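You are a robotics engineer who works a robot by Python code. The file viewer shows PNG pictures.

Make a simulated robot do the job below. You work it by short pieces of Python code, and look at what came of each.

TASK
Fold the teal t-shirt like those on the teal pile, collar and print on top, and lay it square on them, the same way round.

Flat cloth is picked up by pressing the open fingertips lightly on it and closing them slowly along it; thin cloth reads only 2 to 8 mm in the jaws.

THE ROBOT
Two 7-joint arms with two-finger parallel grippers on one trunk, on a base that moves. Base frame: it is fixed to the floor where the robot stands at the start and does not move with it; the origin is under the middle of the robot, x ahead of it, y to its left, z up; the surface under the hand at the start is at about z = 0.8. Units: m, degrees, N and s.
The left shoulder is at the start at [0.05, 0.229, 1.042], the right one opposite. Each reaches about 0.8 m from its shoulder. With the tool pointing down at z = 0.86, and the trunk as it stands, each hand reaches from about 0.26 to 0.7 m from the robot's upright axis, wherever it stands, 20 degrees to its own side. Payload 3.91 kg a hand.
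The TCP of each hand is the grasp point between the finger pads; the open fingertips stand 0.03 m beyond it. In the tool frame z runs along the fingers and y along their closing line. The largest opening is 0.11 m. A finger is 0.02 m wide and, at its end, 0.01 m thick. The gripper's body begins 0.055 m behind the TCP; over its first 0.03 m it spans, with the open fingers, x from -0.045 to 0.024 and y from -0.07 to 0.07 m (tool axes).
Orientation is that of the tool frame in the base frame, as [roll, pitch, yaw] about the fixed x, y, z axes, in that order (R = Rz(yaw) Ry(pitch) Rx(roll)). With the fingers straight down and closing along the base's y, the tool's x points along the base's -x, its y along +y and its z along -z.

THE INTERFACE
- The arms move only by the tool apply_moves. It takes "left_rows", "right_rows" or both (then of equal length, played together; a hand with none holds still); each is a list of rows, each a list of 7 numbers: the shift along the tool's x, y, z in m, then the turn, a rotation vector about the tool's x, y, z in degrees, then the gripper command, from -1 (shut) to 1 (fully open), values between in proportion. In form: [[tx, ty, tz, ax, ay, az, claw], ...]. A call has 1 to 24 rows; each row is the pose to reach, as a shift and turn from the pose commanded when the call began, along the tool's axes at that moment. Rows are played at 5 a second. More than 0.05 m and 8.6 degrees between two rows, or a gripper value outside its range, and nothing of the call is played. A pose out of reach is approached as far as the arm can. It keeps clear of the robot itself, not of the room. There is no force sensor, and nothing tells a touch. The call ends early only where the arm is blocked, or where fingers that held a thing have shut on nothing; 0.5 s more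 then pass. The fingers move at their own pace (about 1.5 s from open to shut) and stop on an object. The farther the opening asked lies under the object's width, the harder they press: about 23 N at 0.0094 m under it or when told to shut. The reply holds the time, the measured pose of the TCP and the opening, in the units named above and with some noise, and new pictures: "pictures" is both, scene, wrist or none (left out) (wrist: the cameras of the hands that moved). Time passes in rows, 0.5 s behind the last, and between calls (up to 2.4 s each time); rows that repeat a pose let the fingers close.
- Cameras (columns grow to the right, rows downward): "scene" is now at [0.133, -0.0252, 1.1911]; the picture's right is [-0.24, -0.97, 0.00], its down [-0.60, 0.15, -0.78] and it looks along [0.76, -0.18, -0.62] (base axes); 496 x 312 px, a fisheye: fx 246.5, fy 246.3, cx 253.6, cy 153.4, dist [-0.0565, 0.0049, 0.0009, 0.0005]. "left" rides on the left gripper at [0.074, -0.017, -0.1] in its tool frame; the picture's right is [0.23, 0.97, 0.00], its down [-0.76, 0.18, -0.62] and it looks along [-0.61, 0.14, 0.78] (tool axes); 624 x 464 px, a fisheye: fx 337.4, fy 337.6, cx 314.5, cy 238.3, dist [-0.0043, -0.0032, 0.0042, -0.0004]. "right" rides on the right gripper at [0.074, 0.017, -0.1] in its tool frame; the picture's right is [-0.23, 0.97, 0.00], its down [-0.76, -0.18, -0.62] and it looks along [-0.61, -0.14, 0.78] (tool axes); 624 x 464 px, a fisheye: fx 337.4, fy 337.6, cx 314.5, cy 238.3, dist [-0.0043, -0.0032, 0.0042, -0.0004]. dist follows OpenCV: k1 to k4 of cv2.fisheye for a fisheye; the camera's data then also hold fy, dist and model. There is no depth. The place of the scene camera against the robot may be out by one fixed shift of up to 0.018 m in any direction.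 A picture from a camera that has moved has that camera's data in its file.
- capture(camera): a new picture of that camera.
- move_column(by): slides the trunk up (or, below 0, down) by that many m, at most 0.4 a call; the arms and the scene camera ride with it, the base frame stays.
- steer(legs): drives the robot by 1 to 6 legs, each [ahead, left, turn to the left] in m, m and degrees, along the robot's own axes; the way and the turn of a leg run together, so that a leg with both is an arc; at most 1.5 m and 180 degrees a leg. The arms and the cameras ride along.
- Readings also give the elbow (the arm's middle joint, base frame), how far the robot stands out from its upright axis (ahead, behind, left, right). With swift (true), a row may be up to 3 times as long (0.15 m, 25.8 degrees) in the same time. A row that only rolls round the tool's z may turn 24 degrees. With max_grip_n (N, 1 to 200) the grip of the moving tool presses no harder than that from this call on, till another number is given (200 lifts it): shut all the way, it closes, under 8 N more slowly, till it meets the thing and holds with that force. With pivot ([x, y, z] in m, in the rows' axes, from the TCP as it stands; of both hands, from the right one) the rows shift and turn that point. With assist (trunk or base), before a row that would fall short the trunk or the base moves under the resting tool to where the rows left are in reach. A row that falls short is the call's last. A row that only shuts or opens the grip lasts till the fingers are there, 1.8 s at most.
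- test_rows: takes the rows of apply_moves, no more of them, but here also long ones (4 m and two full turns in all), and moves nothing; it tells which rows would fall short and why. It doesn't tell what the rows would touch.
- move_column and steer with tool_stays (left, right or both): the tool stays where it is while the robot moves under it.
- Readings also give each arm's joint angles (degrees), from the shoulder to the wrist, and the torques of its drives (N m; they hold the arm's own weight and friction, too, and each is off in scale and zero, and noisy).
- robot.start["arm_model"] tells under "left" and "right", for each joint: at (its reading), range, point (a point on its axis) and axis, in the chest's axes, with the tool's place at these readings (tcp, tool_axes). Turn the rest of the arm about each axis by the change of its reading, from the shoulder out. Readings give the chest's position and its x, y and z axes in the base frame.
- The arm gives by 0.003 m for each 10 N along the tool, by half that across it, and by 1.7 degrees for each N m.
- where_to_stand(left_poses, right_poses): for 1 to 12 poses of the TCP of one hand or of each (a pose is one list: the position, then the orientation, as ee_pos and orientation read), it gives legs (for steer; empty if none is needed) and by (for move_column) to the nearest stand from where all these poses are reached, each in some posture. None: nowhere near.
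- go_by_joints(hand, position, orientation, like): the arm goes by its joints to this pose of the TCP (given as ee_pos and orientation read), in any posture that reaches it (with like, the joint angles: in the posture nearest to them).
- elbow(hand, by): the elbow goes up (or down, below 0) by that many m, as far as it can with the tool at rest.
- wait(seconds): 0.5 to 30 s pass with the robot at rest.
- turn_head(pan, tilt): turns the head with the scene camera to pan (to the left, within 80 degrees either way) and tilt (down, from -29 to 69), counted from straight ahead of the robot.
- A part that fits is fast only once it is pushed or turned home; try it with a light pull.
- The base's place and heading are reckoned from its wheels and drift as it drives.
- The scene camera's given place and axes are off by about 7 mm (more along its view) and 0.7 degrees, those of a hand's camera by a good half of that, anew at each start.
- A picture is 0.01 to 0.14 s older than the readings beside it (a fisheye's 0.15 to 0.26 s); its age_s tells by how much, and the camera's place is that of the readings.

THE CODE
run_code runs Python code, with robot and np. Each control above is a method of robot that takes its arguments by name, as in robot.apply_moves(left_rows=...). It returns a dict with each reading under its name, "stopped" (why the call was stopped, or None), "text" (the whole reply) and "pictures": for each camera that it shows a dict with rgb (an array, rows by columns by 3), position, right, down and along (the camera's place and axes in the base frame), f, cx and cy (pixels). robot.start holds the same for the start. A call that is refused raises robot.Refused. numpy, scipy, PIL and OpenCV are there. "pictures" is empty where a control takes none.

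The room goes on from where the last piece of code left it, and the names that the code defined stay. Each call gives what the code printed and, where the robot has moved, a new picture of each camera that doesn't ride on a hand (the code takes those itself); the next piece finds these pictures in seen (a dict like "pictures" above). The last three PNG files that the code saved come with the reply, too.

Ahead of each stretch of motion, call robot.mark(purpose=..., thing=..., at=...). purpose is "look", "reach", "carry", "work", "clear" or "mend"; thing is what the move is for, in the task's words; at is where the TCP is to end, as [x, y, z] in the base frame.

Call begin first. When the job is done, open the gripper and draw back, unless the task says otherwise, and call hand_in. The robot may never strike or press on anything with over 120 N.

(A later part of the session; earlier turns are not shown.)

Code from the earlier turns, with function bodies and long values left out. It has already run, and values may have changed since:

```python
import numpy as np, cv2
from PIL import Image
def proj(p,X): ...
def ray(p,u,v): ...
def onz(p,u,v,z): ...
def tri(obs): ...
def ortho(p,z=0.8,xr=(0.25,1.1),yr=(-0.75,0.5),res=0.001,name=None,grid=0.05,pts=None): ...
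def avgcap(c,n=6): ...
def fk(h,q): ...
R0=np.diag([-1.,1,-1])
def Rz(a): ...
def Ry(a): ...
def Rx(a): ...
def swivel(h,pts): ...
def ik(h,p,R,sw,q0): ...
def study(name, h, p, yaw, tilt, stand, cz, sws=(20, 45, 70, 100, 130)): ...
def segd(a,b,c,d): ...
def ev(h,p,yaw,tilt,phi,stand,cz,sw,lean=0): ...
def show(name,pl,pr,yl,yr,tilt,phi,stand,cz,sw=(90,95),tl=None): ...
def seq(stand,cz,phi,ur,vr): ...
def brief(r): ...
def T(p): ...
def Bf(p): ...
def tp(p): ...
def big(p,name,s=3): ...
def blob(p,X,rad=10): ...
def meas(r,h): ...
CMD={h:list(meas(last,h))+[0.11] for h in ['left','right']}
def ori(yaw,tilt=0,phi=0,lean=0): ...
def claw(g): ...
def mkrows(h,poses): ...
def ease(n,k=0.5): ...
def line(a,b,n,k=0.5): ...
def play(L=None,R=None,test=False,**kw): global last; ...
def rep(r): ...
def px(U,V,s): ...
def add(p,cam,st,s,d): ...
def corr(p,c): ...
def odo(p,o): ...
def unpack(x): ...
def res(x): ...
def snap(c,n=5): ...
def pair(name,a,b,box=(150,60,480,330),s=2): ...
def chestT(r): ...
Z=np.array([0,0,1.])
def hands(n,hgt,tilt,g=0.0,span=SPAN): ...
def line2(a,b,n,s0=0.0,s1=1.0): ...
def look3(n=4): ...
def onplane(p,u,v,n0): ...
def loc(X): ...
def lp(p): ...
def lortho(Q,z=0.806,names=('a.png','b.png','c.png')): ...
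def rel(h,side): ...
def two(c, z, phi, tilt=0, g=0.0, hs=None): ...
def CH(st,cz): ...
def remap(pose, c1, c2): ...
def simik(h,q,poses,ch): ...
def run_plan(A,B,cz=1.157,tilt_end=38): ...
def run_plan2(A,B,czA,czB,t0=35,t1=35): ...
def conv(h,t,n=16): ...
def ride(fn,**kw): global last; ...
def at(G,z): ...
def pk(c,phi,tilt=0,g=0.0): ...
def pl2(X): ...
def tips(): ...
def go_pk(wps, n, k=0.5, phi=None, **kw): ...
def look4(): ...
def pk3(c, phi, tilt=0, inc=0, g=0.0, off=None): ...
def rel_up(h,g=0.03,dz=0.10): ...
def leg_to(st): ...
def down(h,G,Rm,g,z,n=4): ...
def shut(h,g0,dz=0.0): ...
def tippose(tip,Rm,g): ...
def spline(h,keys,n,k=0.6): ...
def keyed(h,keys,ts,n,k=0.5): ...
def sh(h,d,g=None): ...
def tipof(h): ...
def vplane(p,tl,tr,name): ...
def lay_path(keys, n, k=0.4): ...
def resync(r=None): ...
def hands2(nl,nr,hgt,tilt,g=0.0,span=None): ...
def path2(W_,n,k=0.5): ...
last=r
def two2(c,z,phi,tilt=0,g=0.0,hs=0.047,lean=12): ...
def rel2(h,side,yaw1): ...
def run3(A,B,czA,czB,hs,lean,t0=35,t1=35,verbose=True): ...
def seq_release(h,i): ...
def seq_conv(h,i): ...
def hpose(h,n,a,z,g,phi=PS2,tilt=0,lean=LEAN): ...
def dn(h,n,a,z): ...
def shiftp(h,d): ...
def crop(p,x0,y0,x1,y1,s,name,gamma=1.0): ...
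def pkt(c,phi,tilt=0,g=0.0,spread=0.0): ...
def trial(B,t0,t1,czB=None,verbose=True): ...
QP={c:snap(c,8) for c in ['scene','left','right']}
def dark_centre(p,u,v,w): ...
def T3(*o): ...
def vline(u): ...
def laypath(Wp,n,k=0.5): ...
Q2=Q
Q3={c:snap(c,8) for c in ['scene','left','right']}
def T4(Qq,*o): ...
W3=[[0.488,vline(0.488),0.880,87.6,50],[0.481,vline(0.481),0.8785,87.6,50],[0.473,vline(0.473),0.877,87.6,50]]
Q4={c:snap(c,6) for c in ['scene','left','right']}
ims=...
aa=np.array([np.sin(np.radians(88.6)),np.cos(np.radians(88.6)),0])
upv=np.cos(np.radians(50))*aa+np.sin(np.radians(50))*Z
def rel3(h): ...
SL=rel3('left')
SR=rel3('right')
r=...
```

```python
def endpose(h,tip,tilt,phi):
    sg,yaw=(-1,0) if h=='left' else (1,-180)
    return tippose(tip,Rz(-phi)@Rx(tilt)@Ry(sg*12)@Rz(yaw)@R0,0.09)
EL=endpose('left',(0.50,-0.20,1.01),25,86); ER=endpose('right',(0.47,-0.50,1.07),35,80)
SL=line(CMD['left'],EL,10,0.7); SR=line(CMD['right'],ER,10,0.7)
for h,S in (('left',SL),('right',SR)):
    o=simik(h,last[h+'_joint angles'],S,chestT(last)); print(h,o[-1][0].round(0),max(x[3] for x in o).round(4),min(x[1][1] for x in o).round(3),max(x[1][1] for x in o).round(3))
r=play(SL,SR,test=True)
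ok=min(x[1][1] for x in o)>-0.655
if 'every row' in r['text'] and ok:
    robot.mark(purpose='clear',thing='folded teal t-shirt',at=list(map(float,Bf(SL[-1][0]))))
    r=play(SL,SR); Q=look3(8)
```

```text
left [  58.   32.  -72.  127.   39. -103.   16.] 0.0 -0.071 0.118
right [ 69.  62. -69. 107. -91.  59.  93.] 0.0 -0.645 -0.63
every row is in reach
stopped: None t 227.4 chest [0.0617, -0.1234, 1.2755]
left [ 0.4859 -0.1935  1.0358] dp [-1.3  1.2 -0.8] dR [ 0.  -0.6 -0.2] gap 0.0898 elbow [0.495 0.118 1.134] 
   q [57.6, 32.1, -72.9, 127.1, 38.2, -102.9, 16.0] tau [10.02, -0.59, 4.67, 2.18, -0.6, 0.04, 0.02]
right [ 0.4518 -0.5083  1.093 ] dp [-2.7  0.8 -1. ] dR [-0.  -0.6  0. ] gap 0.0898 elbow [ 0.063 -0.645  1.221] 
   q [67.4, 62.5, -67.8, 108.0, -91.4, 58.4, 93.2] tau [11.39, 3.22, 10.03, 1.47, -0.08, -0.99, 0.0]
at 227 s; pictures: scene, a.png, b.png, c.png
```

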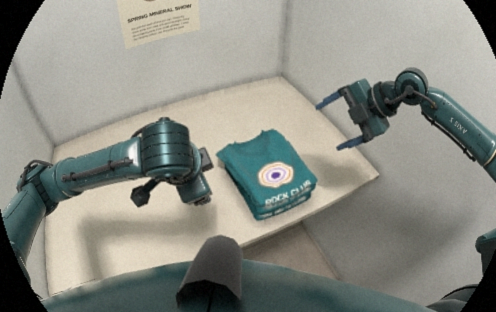

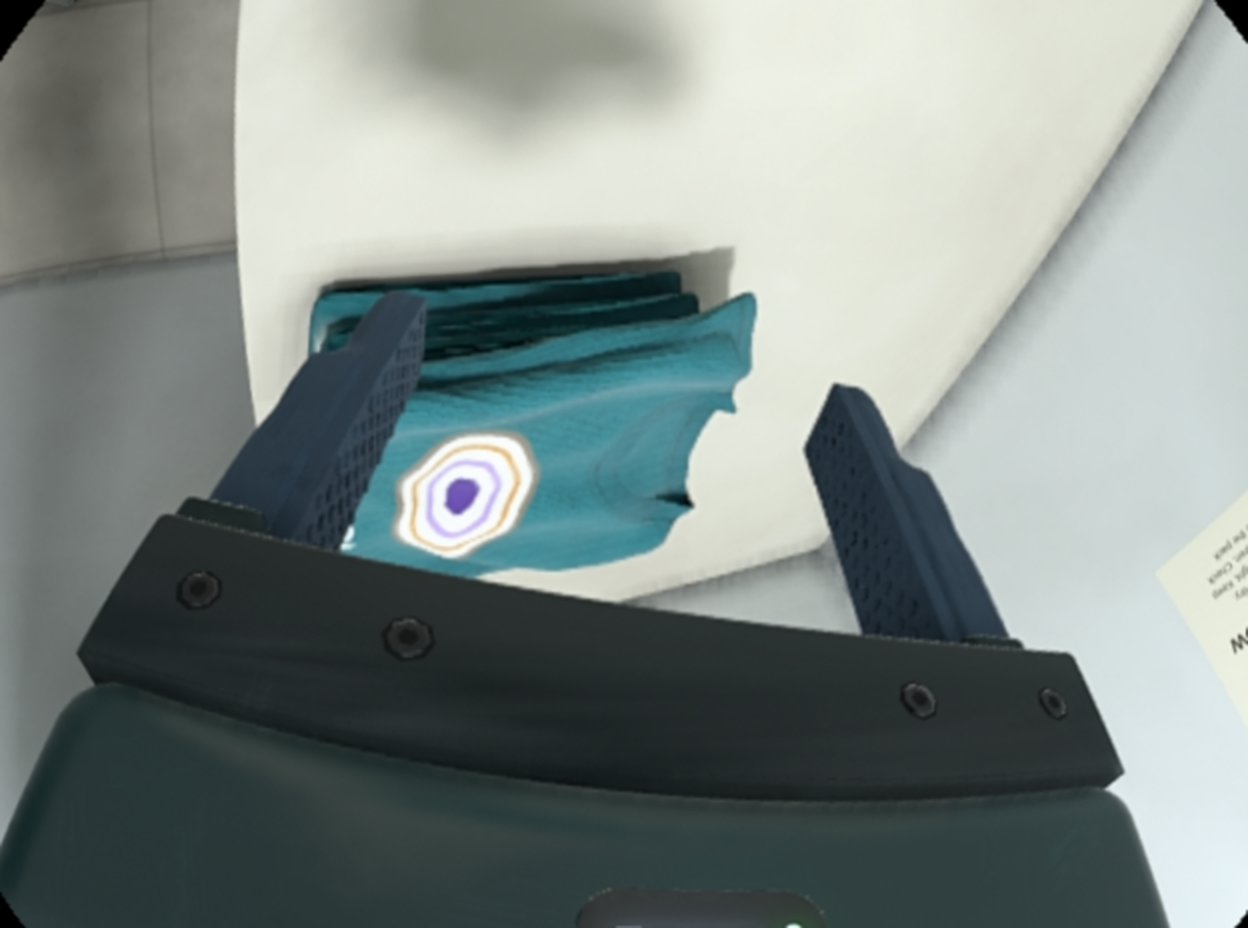

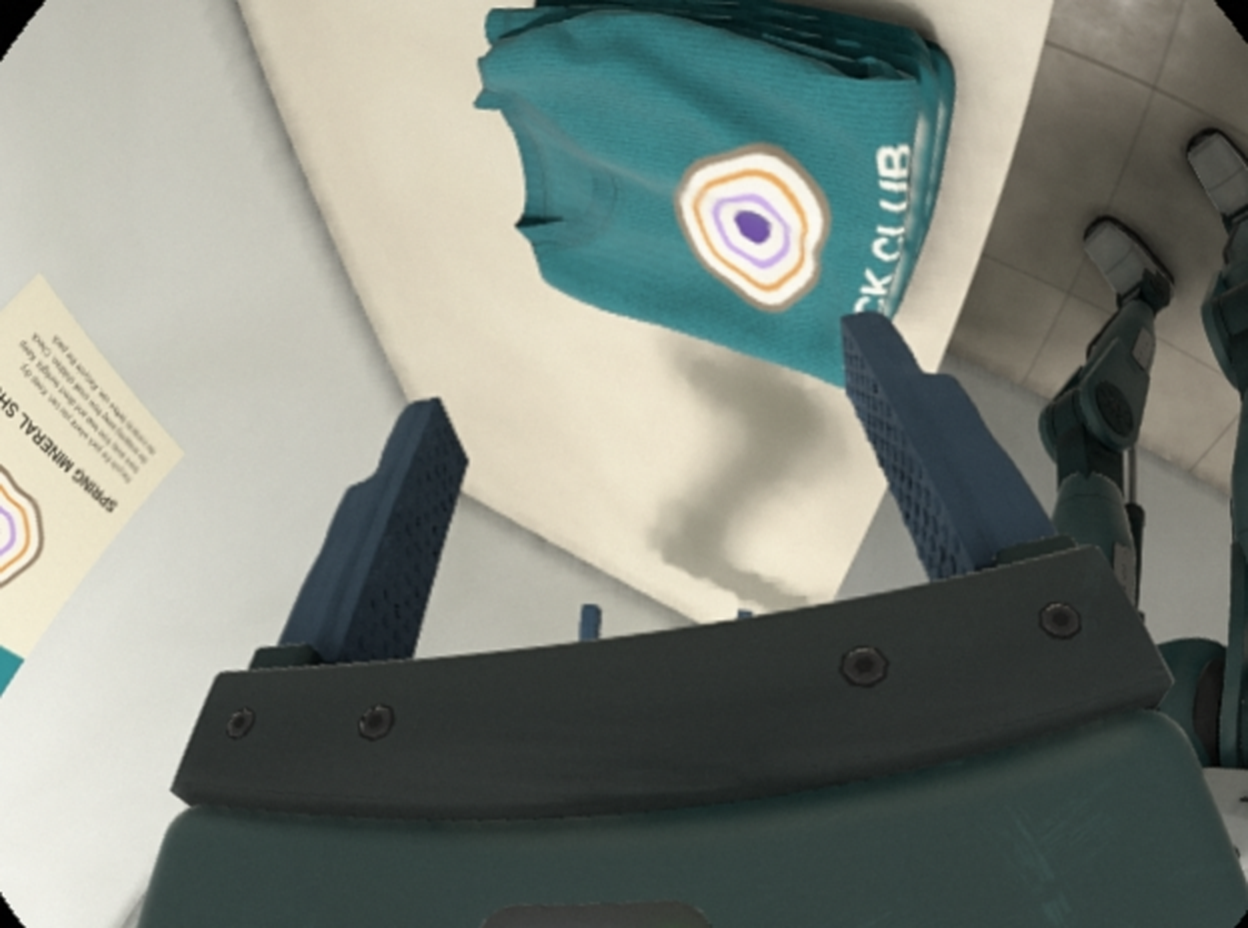

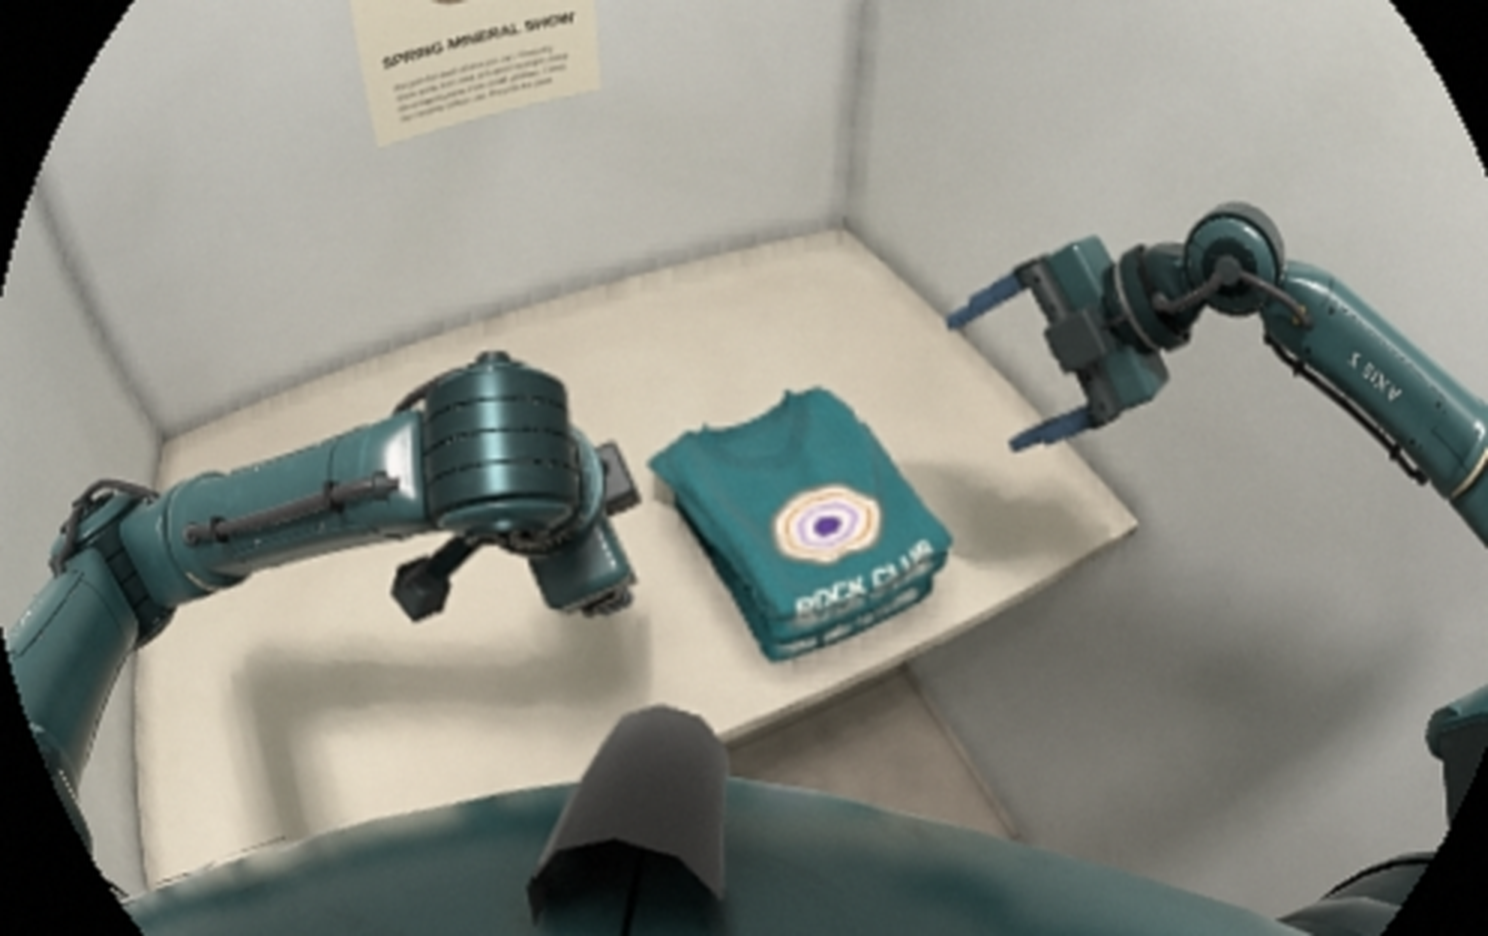

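```python
QF=Q
ims=[ortho(QP['scene'],0.81,(0.38,0.80),(-0.62,-0.24),0.0007,None,0.05),ortho(QF['scene'],0.81,(0.38,0.80),(-0.62,-0.24),0.0007,None,0.05)]
Image.fromarray(np.hstack(ims)).save('a.png')
ims=[ortho(QF[c],0.876,(0.40,0.78),(-0.58,-0.24),0.0007,None,0.05) for c in ['scene','left','right']]
Image.fromarray(np.hstack(ims)).save('b.png')
def cr(p,x0,y0,x1,y1,s): 
    im=cv2.resize(p['rgb'][y0:y1,x0:x1].astype(np.float32)/255,None,fx=s,fy=s,interpolation=cv2.INTER_CUBIC); return (np.clip(im,0,1)**0.7*255).astype(np.uint8)
Image.fromarray(np.hstack([cr(QP['scene'],210,120,325,230,7),cr(QF['scene'],210,120,325,230,7)])).save('c.png')
```

```text
at 227 s; pictures: a.png, b.png, c.png
```

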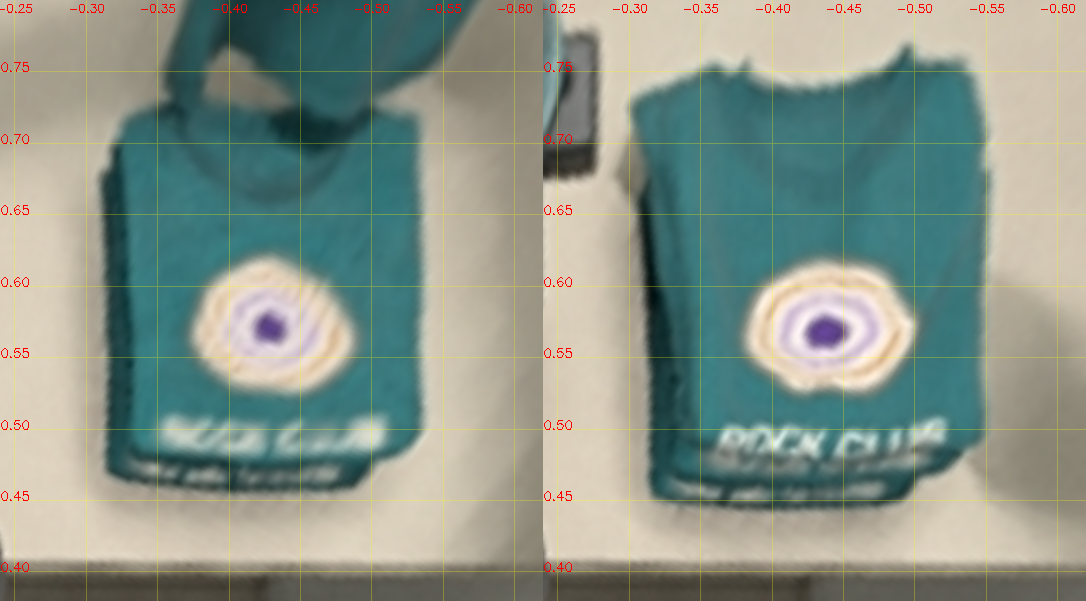

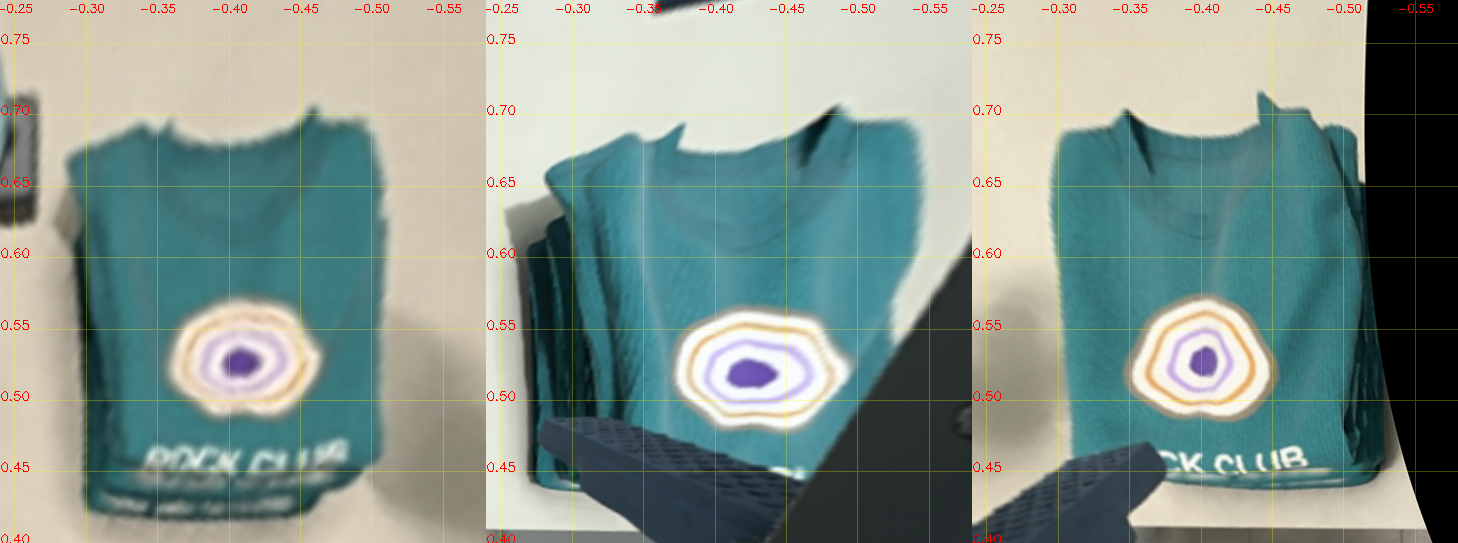

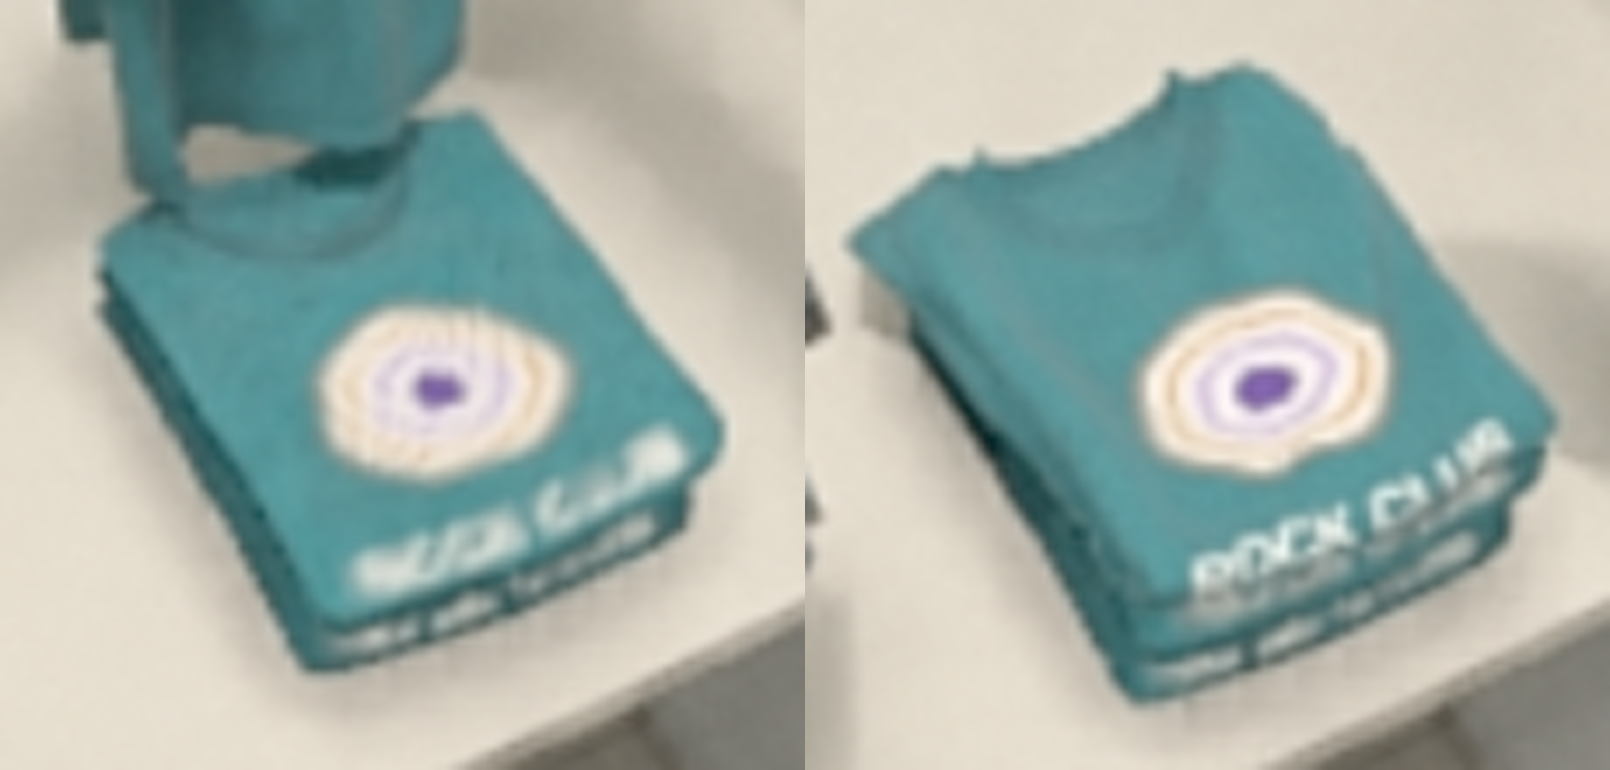

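```python
ims=[ortho(q['left'],0.812,(0.38,0.74),(-0.46,-0.26),0.0006,None,0.02) for q in [Q3,Q4,QF]]
Image.fromarray(np.hstack(ims)).save('a.png')
ims=[ortho(q['right'],0.85,(0.38,0.74),(-0.56,-0.36),0.0006,None,0.02) for q in [Q2,Q3,Q4,QF]]
Image.fromarray(np.hstack(ims)).save('b.png')
Image.fromarray(np.hstack([cr(QF['left'],140,115,400,300,4)])).save('c.png')
```

```text
at 227 s; pictures: a.png, b.png, c.png
```

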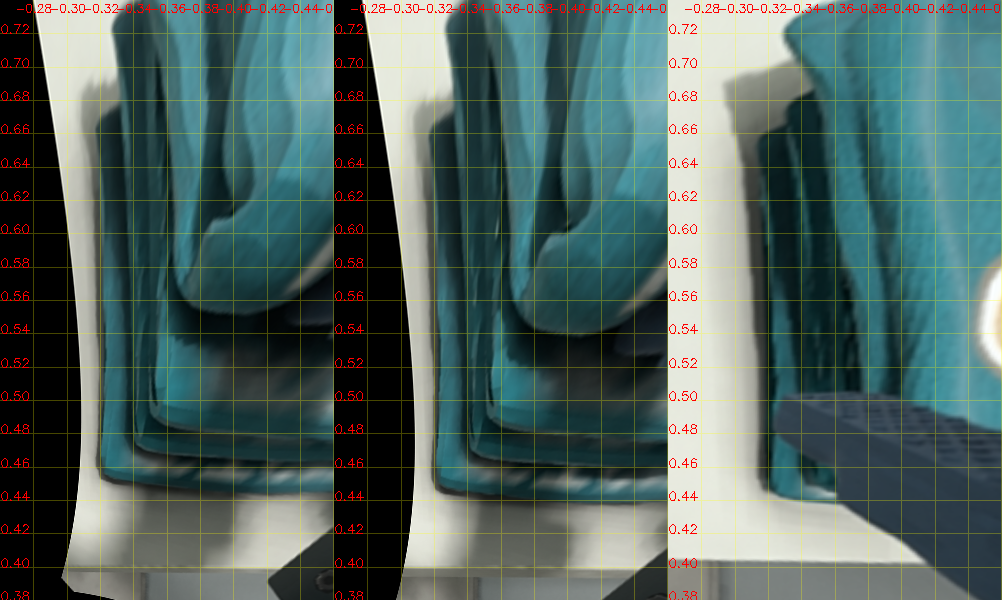

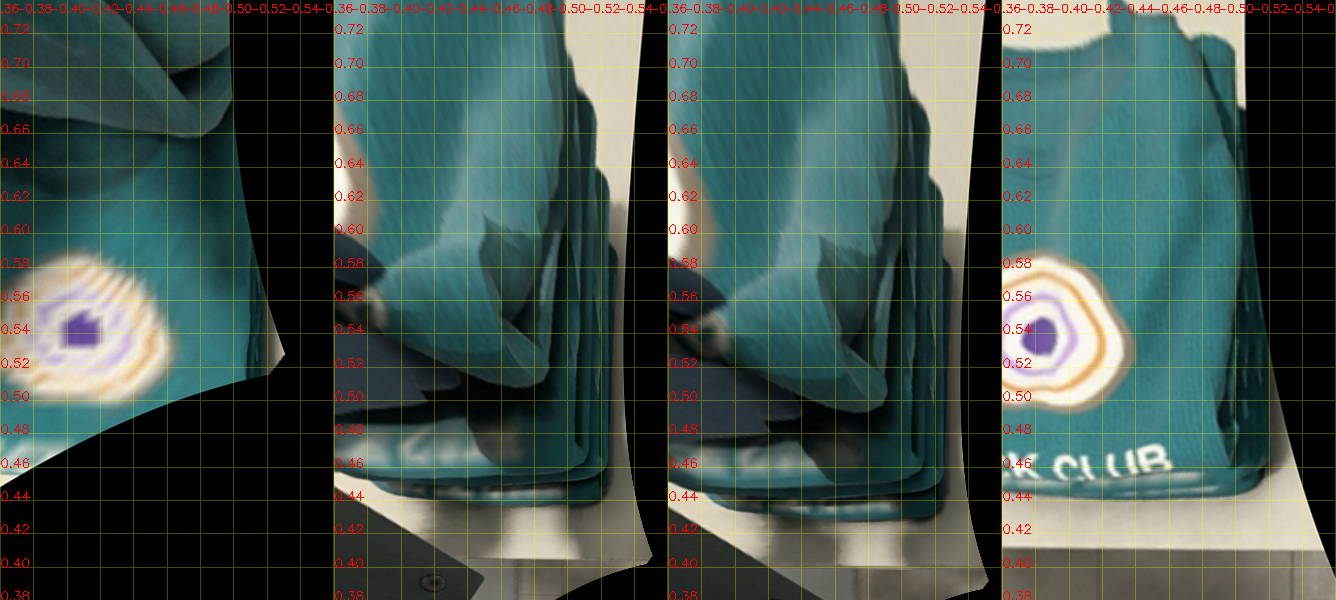

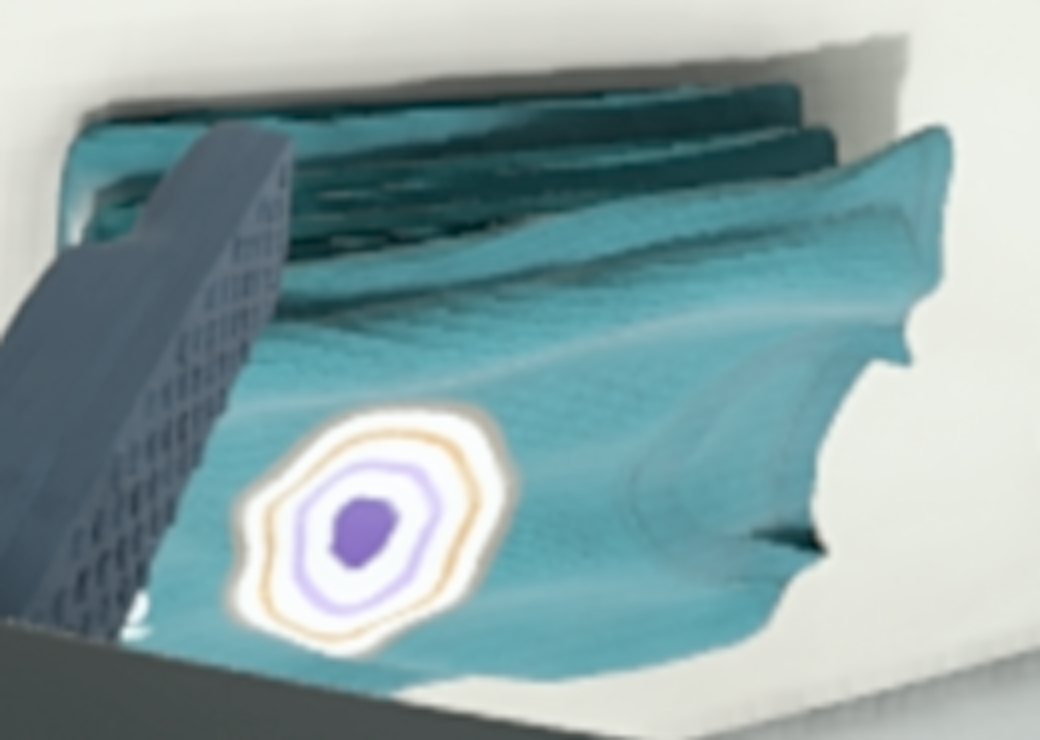

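```python
pts={}
for nm,o in {'collar L':[('left',735,411,2),('right',515,226,2),('scene',703,422,3)],
 'collar R':[('left',693,505,2),('right',475,105,2),('scene',786,390,3)],
 'hem L':[('left',753,295,2),('scene',648,463,3)],
 'shoulder R':[('left',664,546,2),('right',480,62,2),('scene',822,389,3)],
 'print':[('left',461,496,2),('right',752,227,2),('scene',827,525,3)],
 'fold R':[('right',915,82,2),('scene',951,542,3)],
 'back neck':[('left',692,452,2),('right',526,178,2),('scene',752,419,3)]}.items():
    pts[nm]=T4(QF,*o); print(nm,*pts[nm])
print('hem R',onz(QF['right'],*px(489,11,2),0.862).round(3))
print('fold L',onz(QF['scene'],*px(772,612,3),0.872).round(3))
print('pile top corners now',[onz(QF['scene'],*px(U,V,3),0.848).round(3) for U,V in [(777,638),(946,563)]],'before',[onz(QP['scene'],*px(U,V,3),0.848).round(3) for U,V in [(771,625),(938,552)]])
print('pile bottom now',onz(QF['scene'],*px(772,660,3),0.808).round(3),'before',onz(QP['scene'],*px(764,647,3),0.808).round(3))
print('pile top far corners before',[onz(QP['scene'],*px(U,V,3),0.853).round(3) for U,V in [(672,466),(833,408)]])
Image.fromarray(cr(QF['right'],225,0,490,200,4)).save('a.png')
S12=snap('scene',16); Image.fromarray(cr(S12,210,120,325,230,9)).save('b.png')
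```

```text
collar L [ 0.684 -0.36   0.889] [0.006  0.0039 0.0055]
collar R [ 0.688 -0.453  0.894] [0.0044 0.0044 0.0034]
hem L [ 0.672 -0.29   0.868] [0.0028 0.0028]
shoulder R [ 0.669 -0.485  0.902] [0.0028 0.0038 0.0048]
print [ 0.519 -0.408  0.887] [0.0051 0.0039 0.0038]
fold R [ 0.458 -0.504  0.874] [0.0009 0.0009]
back neck [ 0.668 -0.402  0.887] [0.0036 0.0025 0.0013]
hem R [ 0.7   -0.502  0.862]
fold L [ 0.468 -0.324  0.872]
pile top corners now [array([ 0.455, -0.323,  0.848]), array([ 0.454, -0.502,  0.848])] before [array([ 0.469, -0.324,  0.848]), array([ 0.468, -0.502,  0.848])]
pile bottom now [ 0.455 -0.319  0.808] before [ 0.47  -0.318  0.808]
pile top far corners before [array([ 0.675, -0.314,  0.853]), array([ 0.679, -0.505,  0.853])]
at 227 s; pictures: a.png, b.png
```

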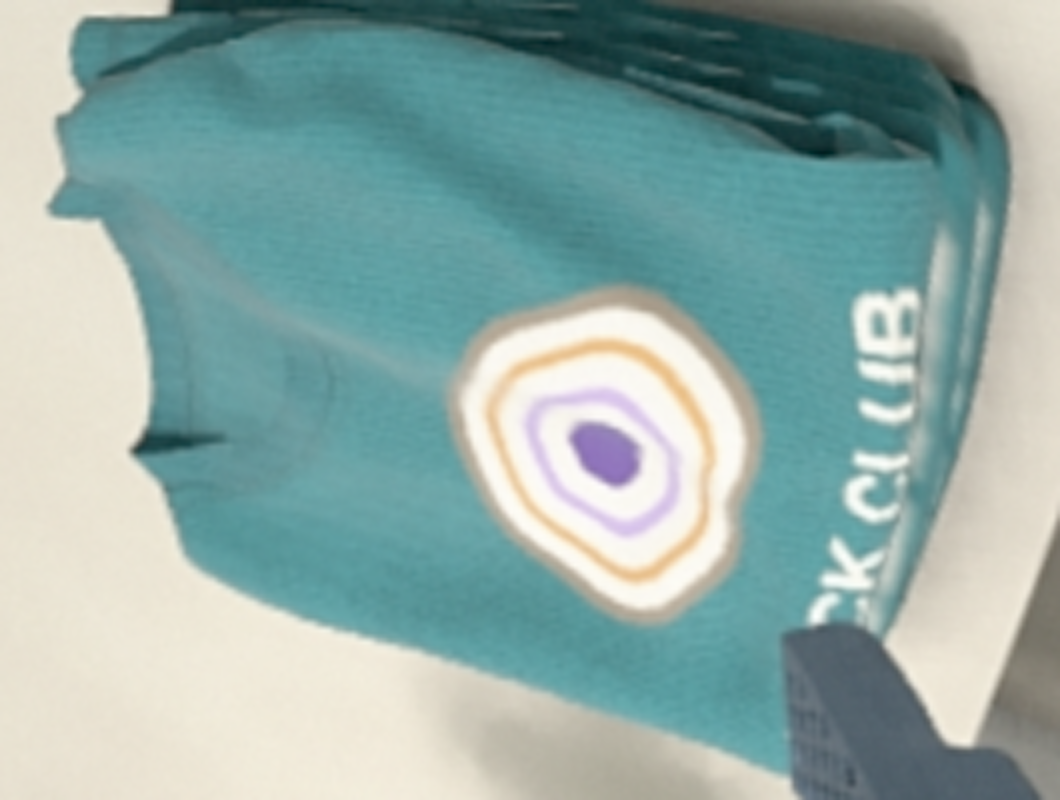

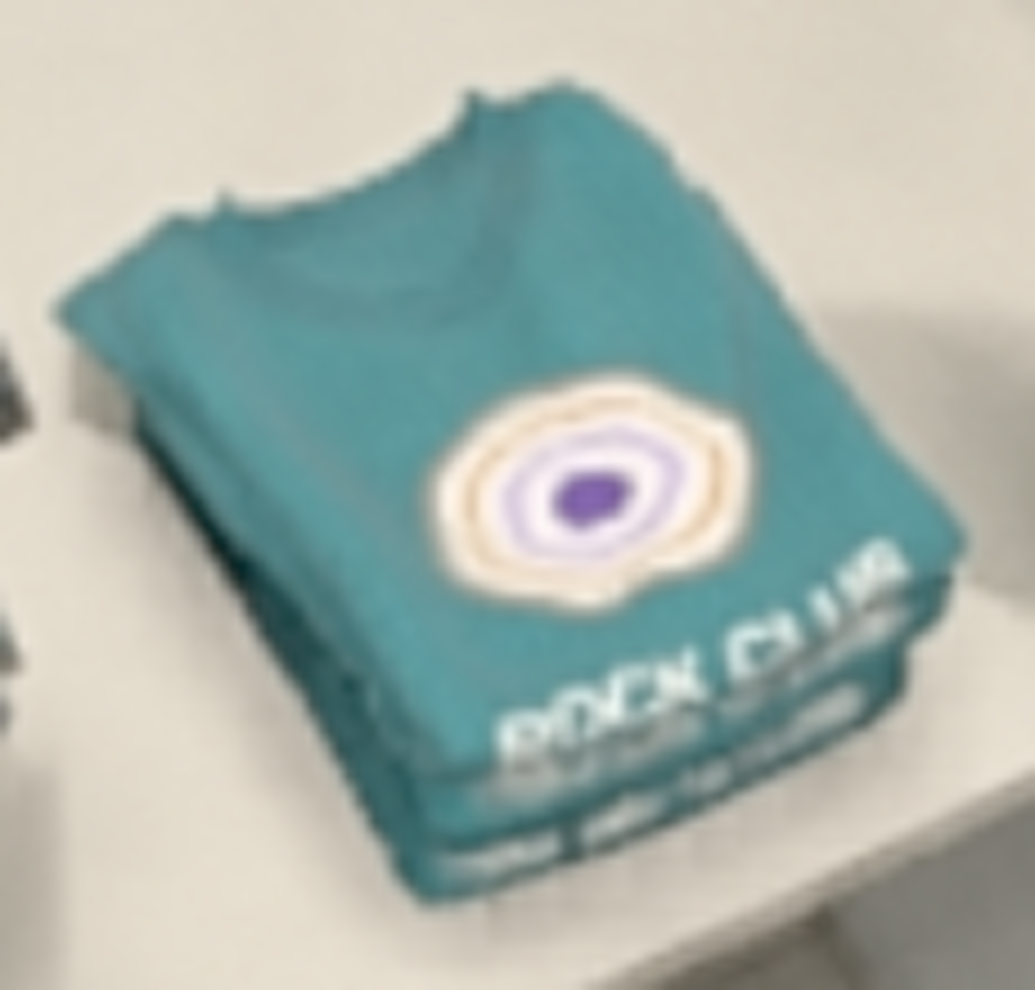

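```python
def T5(c,a,b):
    X,e=tri([(Q4[c],*px(*a,2)),(QF[c],*px(*b,2))]); return X.round(3),np.round(e,4)
print('collar R, right cam',T5('right',(300,216),(475,105)))
print('collar R, left cam',T5('left',(872,374),(693,505)))
print('collar L, right cam',T5('right',(392,346),(515,226)))
print('collar L, left cam',T5('left',(943,230),(735,411)))
print('shoulder R, right cam',T5('right',(267,165),(479,62)))
print('shoulder R, left cam',T5('left',(838,440),(664,546)))
print('hem R, right cam',T5('right',(287,95),(488,12)))
print('hem L, left cam',T5('left',(947,71),(752,294)))
print('hem shadow',onz(QF['left'],*px(734,248,2),0.803).round(3))
Qz={c:snap(c,4) for c in ['scene','left','right']}
print('change since last look',[float(np.abs(Qz[c]['rgb'].astype(float)-QF[c]['rgb']).mean().round(2)) for c in Qz])
big(Qz['scene'],'c.png',3)
```

```text
collar R, right cam (array([ 0.692, -0.455,  0.896]), array([0.0014, 0.0014]))
collar R, left cam (array([ 0.687, -0.459,  0.891]), array([0.0013, 0.0013]))
collar L, right cam (array([ 0.691, -0.363,  0.888]), array([0.0033, 0.0033]))
collar L, left cam (array([ 0.685, -0.37 ,  0.884]), array([0.0017, 0.0017]))
shoulder R, right cam (array([ 0.676, -0.488,  0.901]), array([0.0029, 0.0029]))
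shoulder R, left cam (array([ 0.675, -0.5  ,  0.897]), array([0.001, 0.001]))
hem R, right cam (array([ 0.684, -0.51 ,  0.878]), array([0.0024, 0.0024]))
hem L, left cam (array([ 0.684, -0.302,  0.852]), array([0.0015, 0.0015]))
hem shadow [ 0.699 -0.3    0.803]
change since last look [1.06, 5.97, 1.34]
at 227 s; pictures: c.png
```

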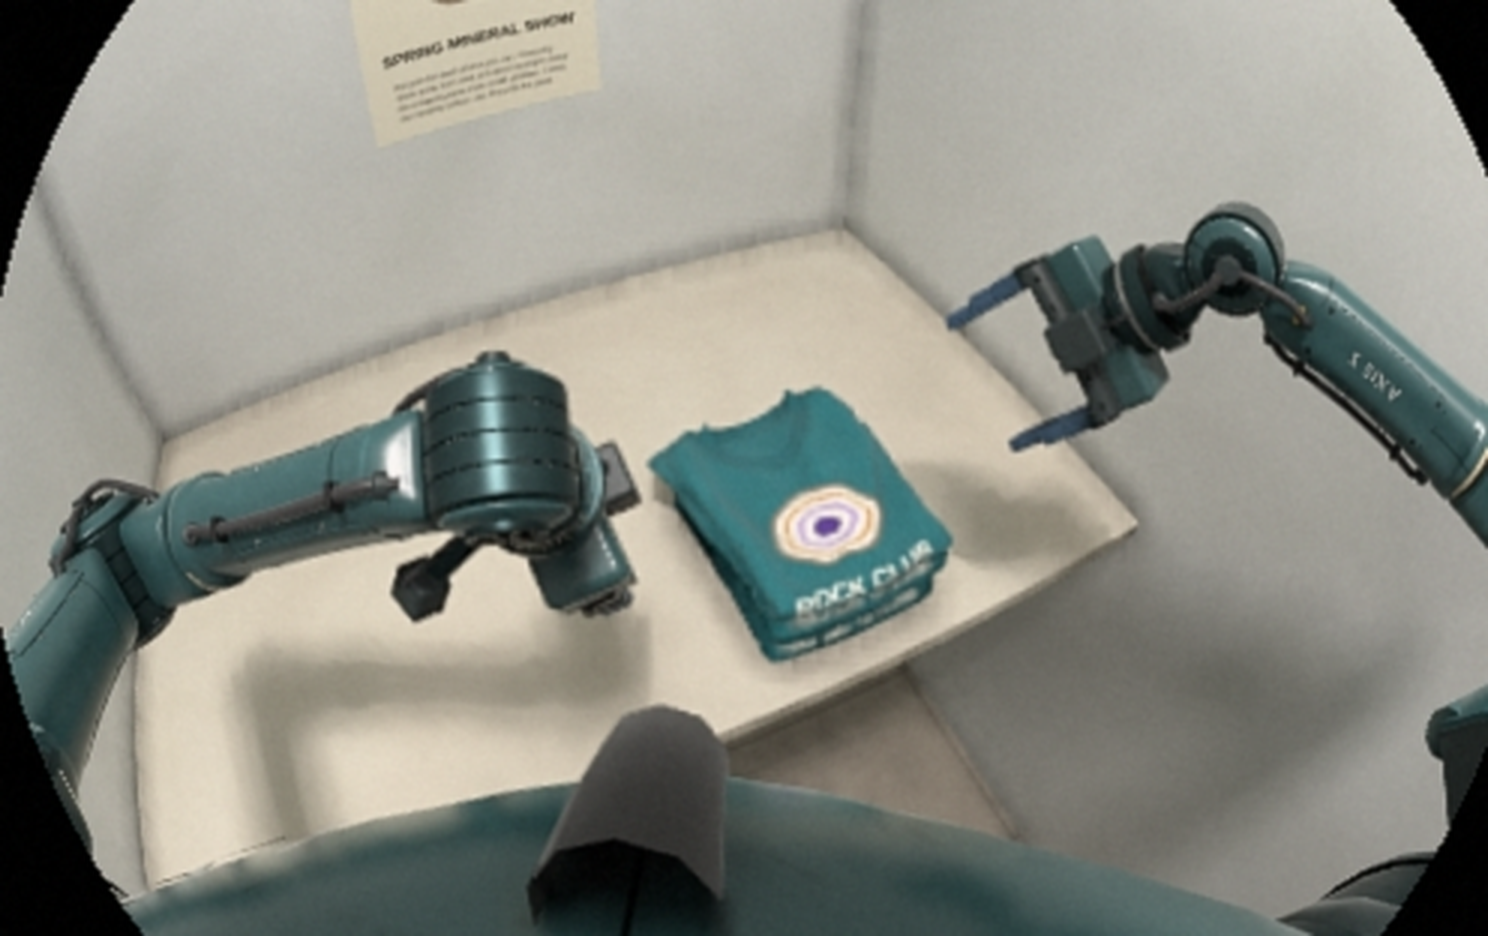

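Request:
hand_in()

```text
Handed in.
```

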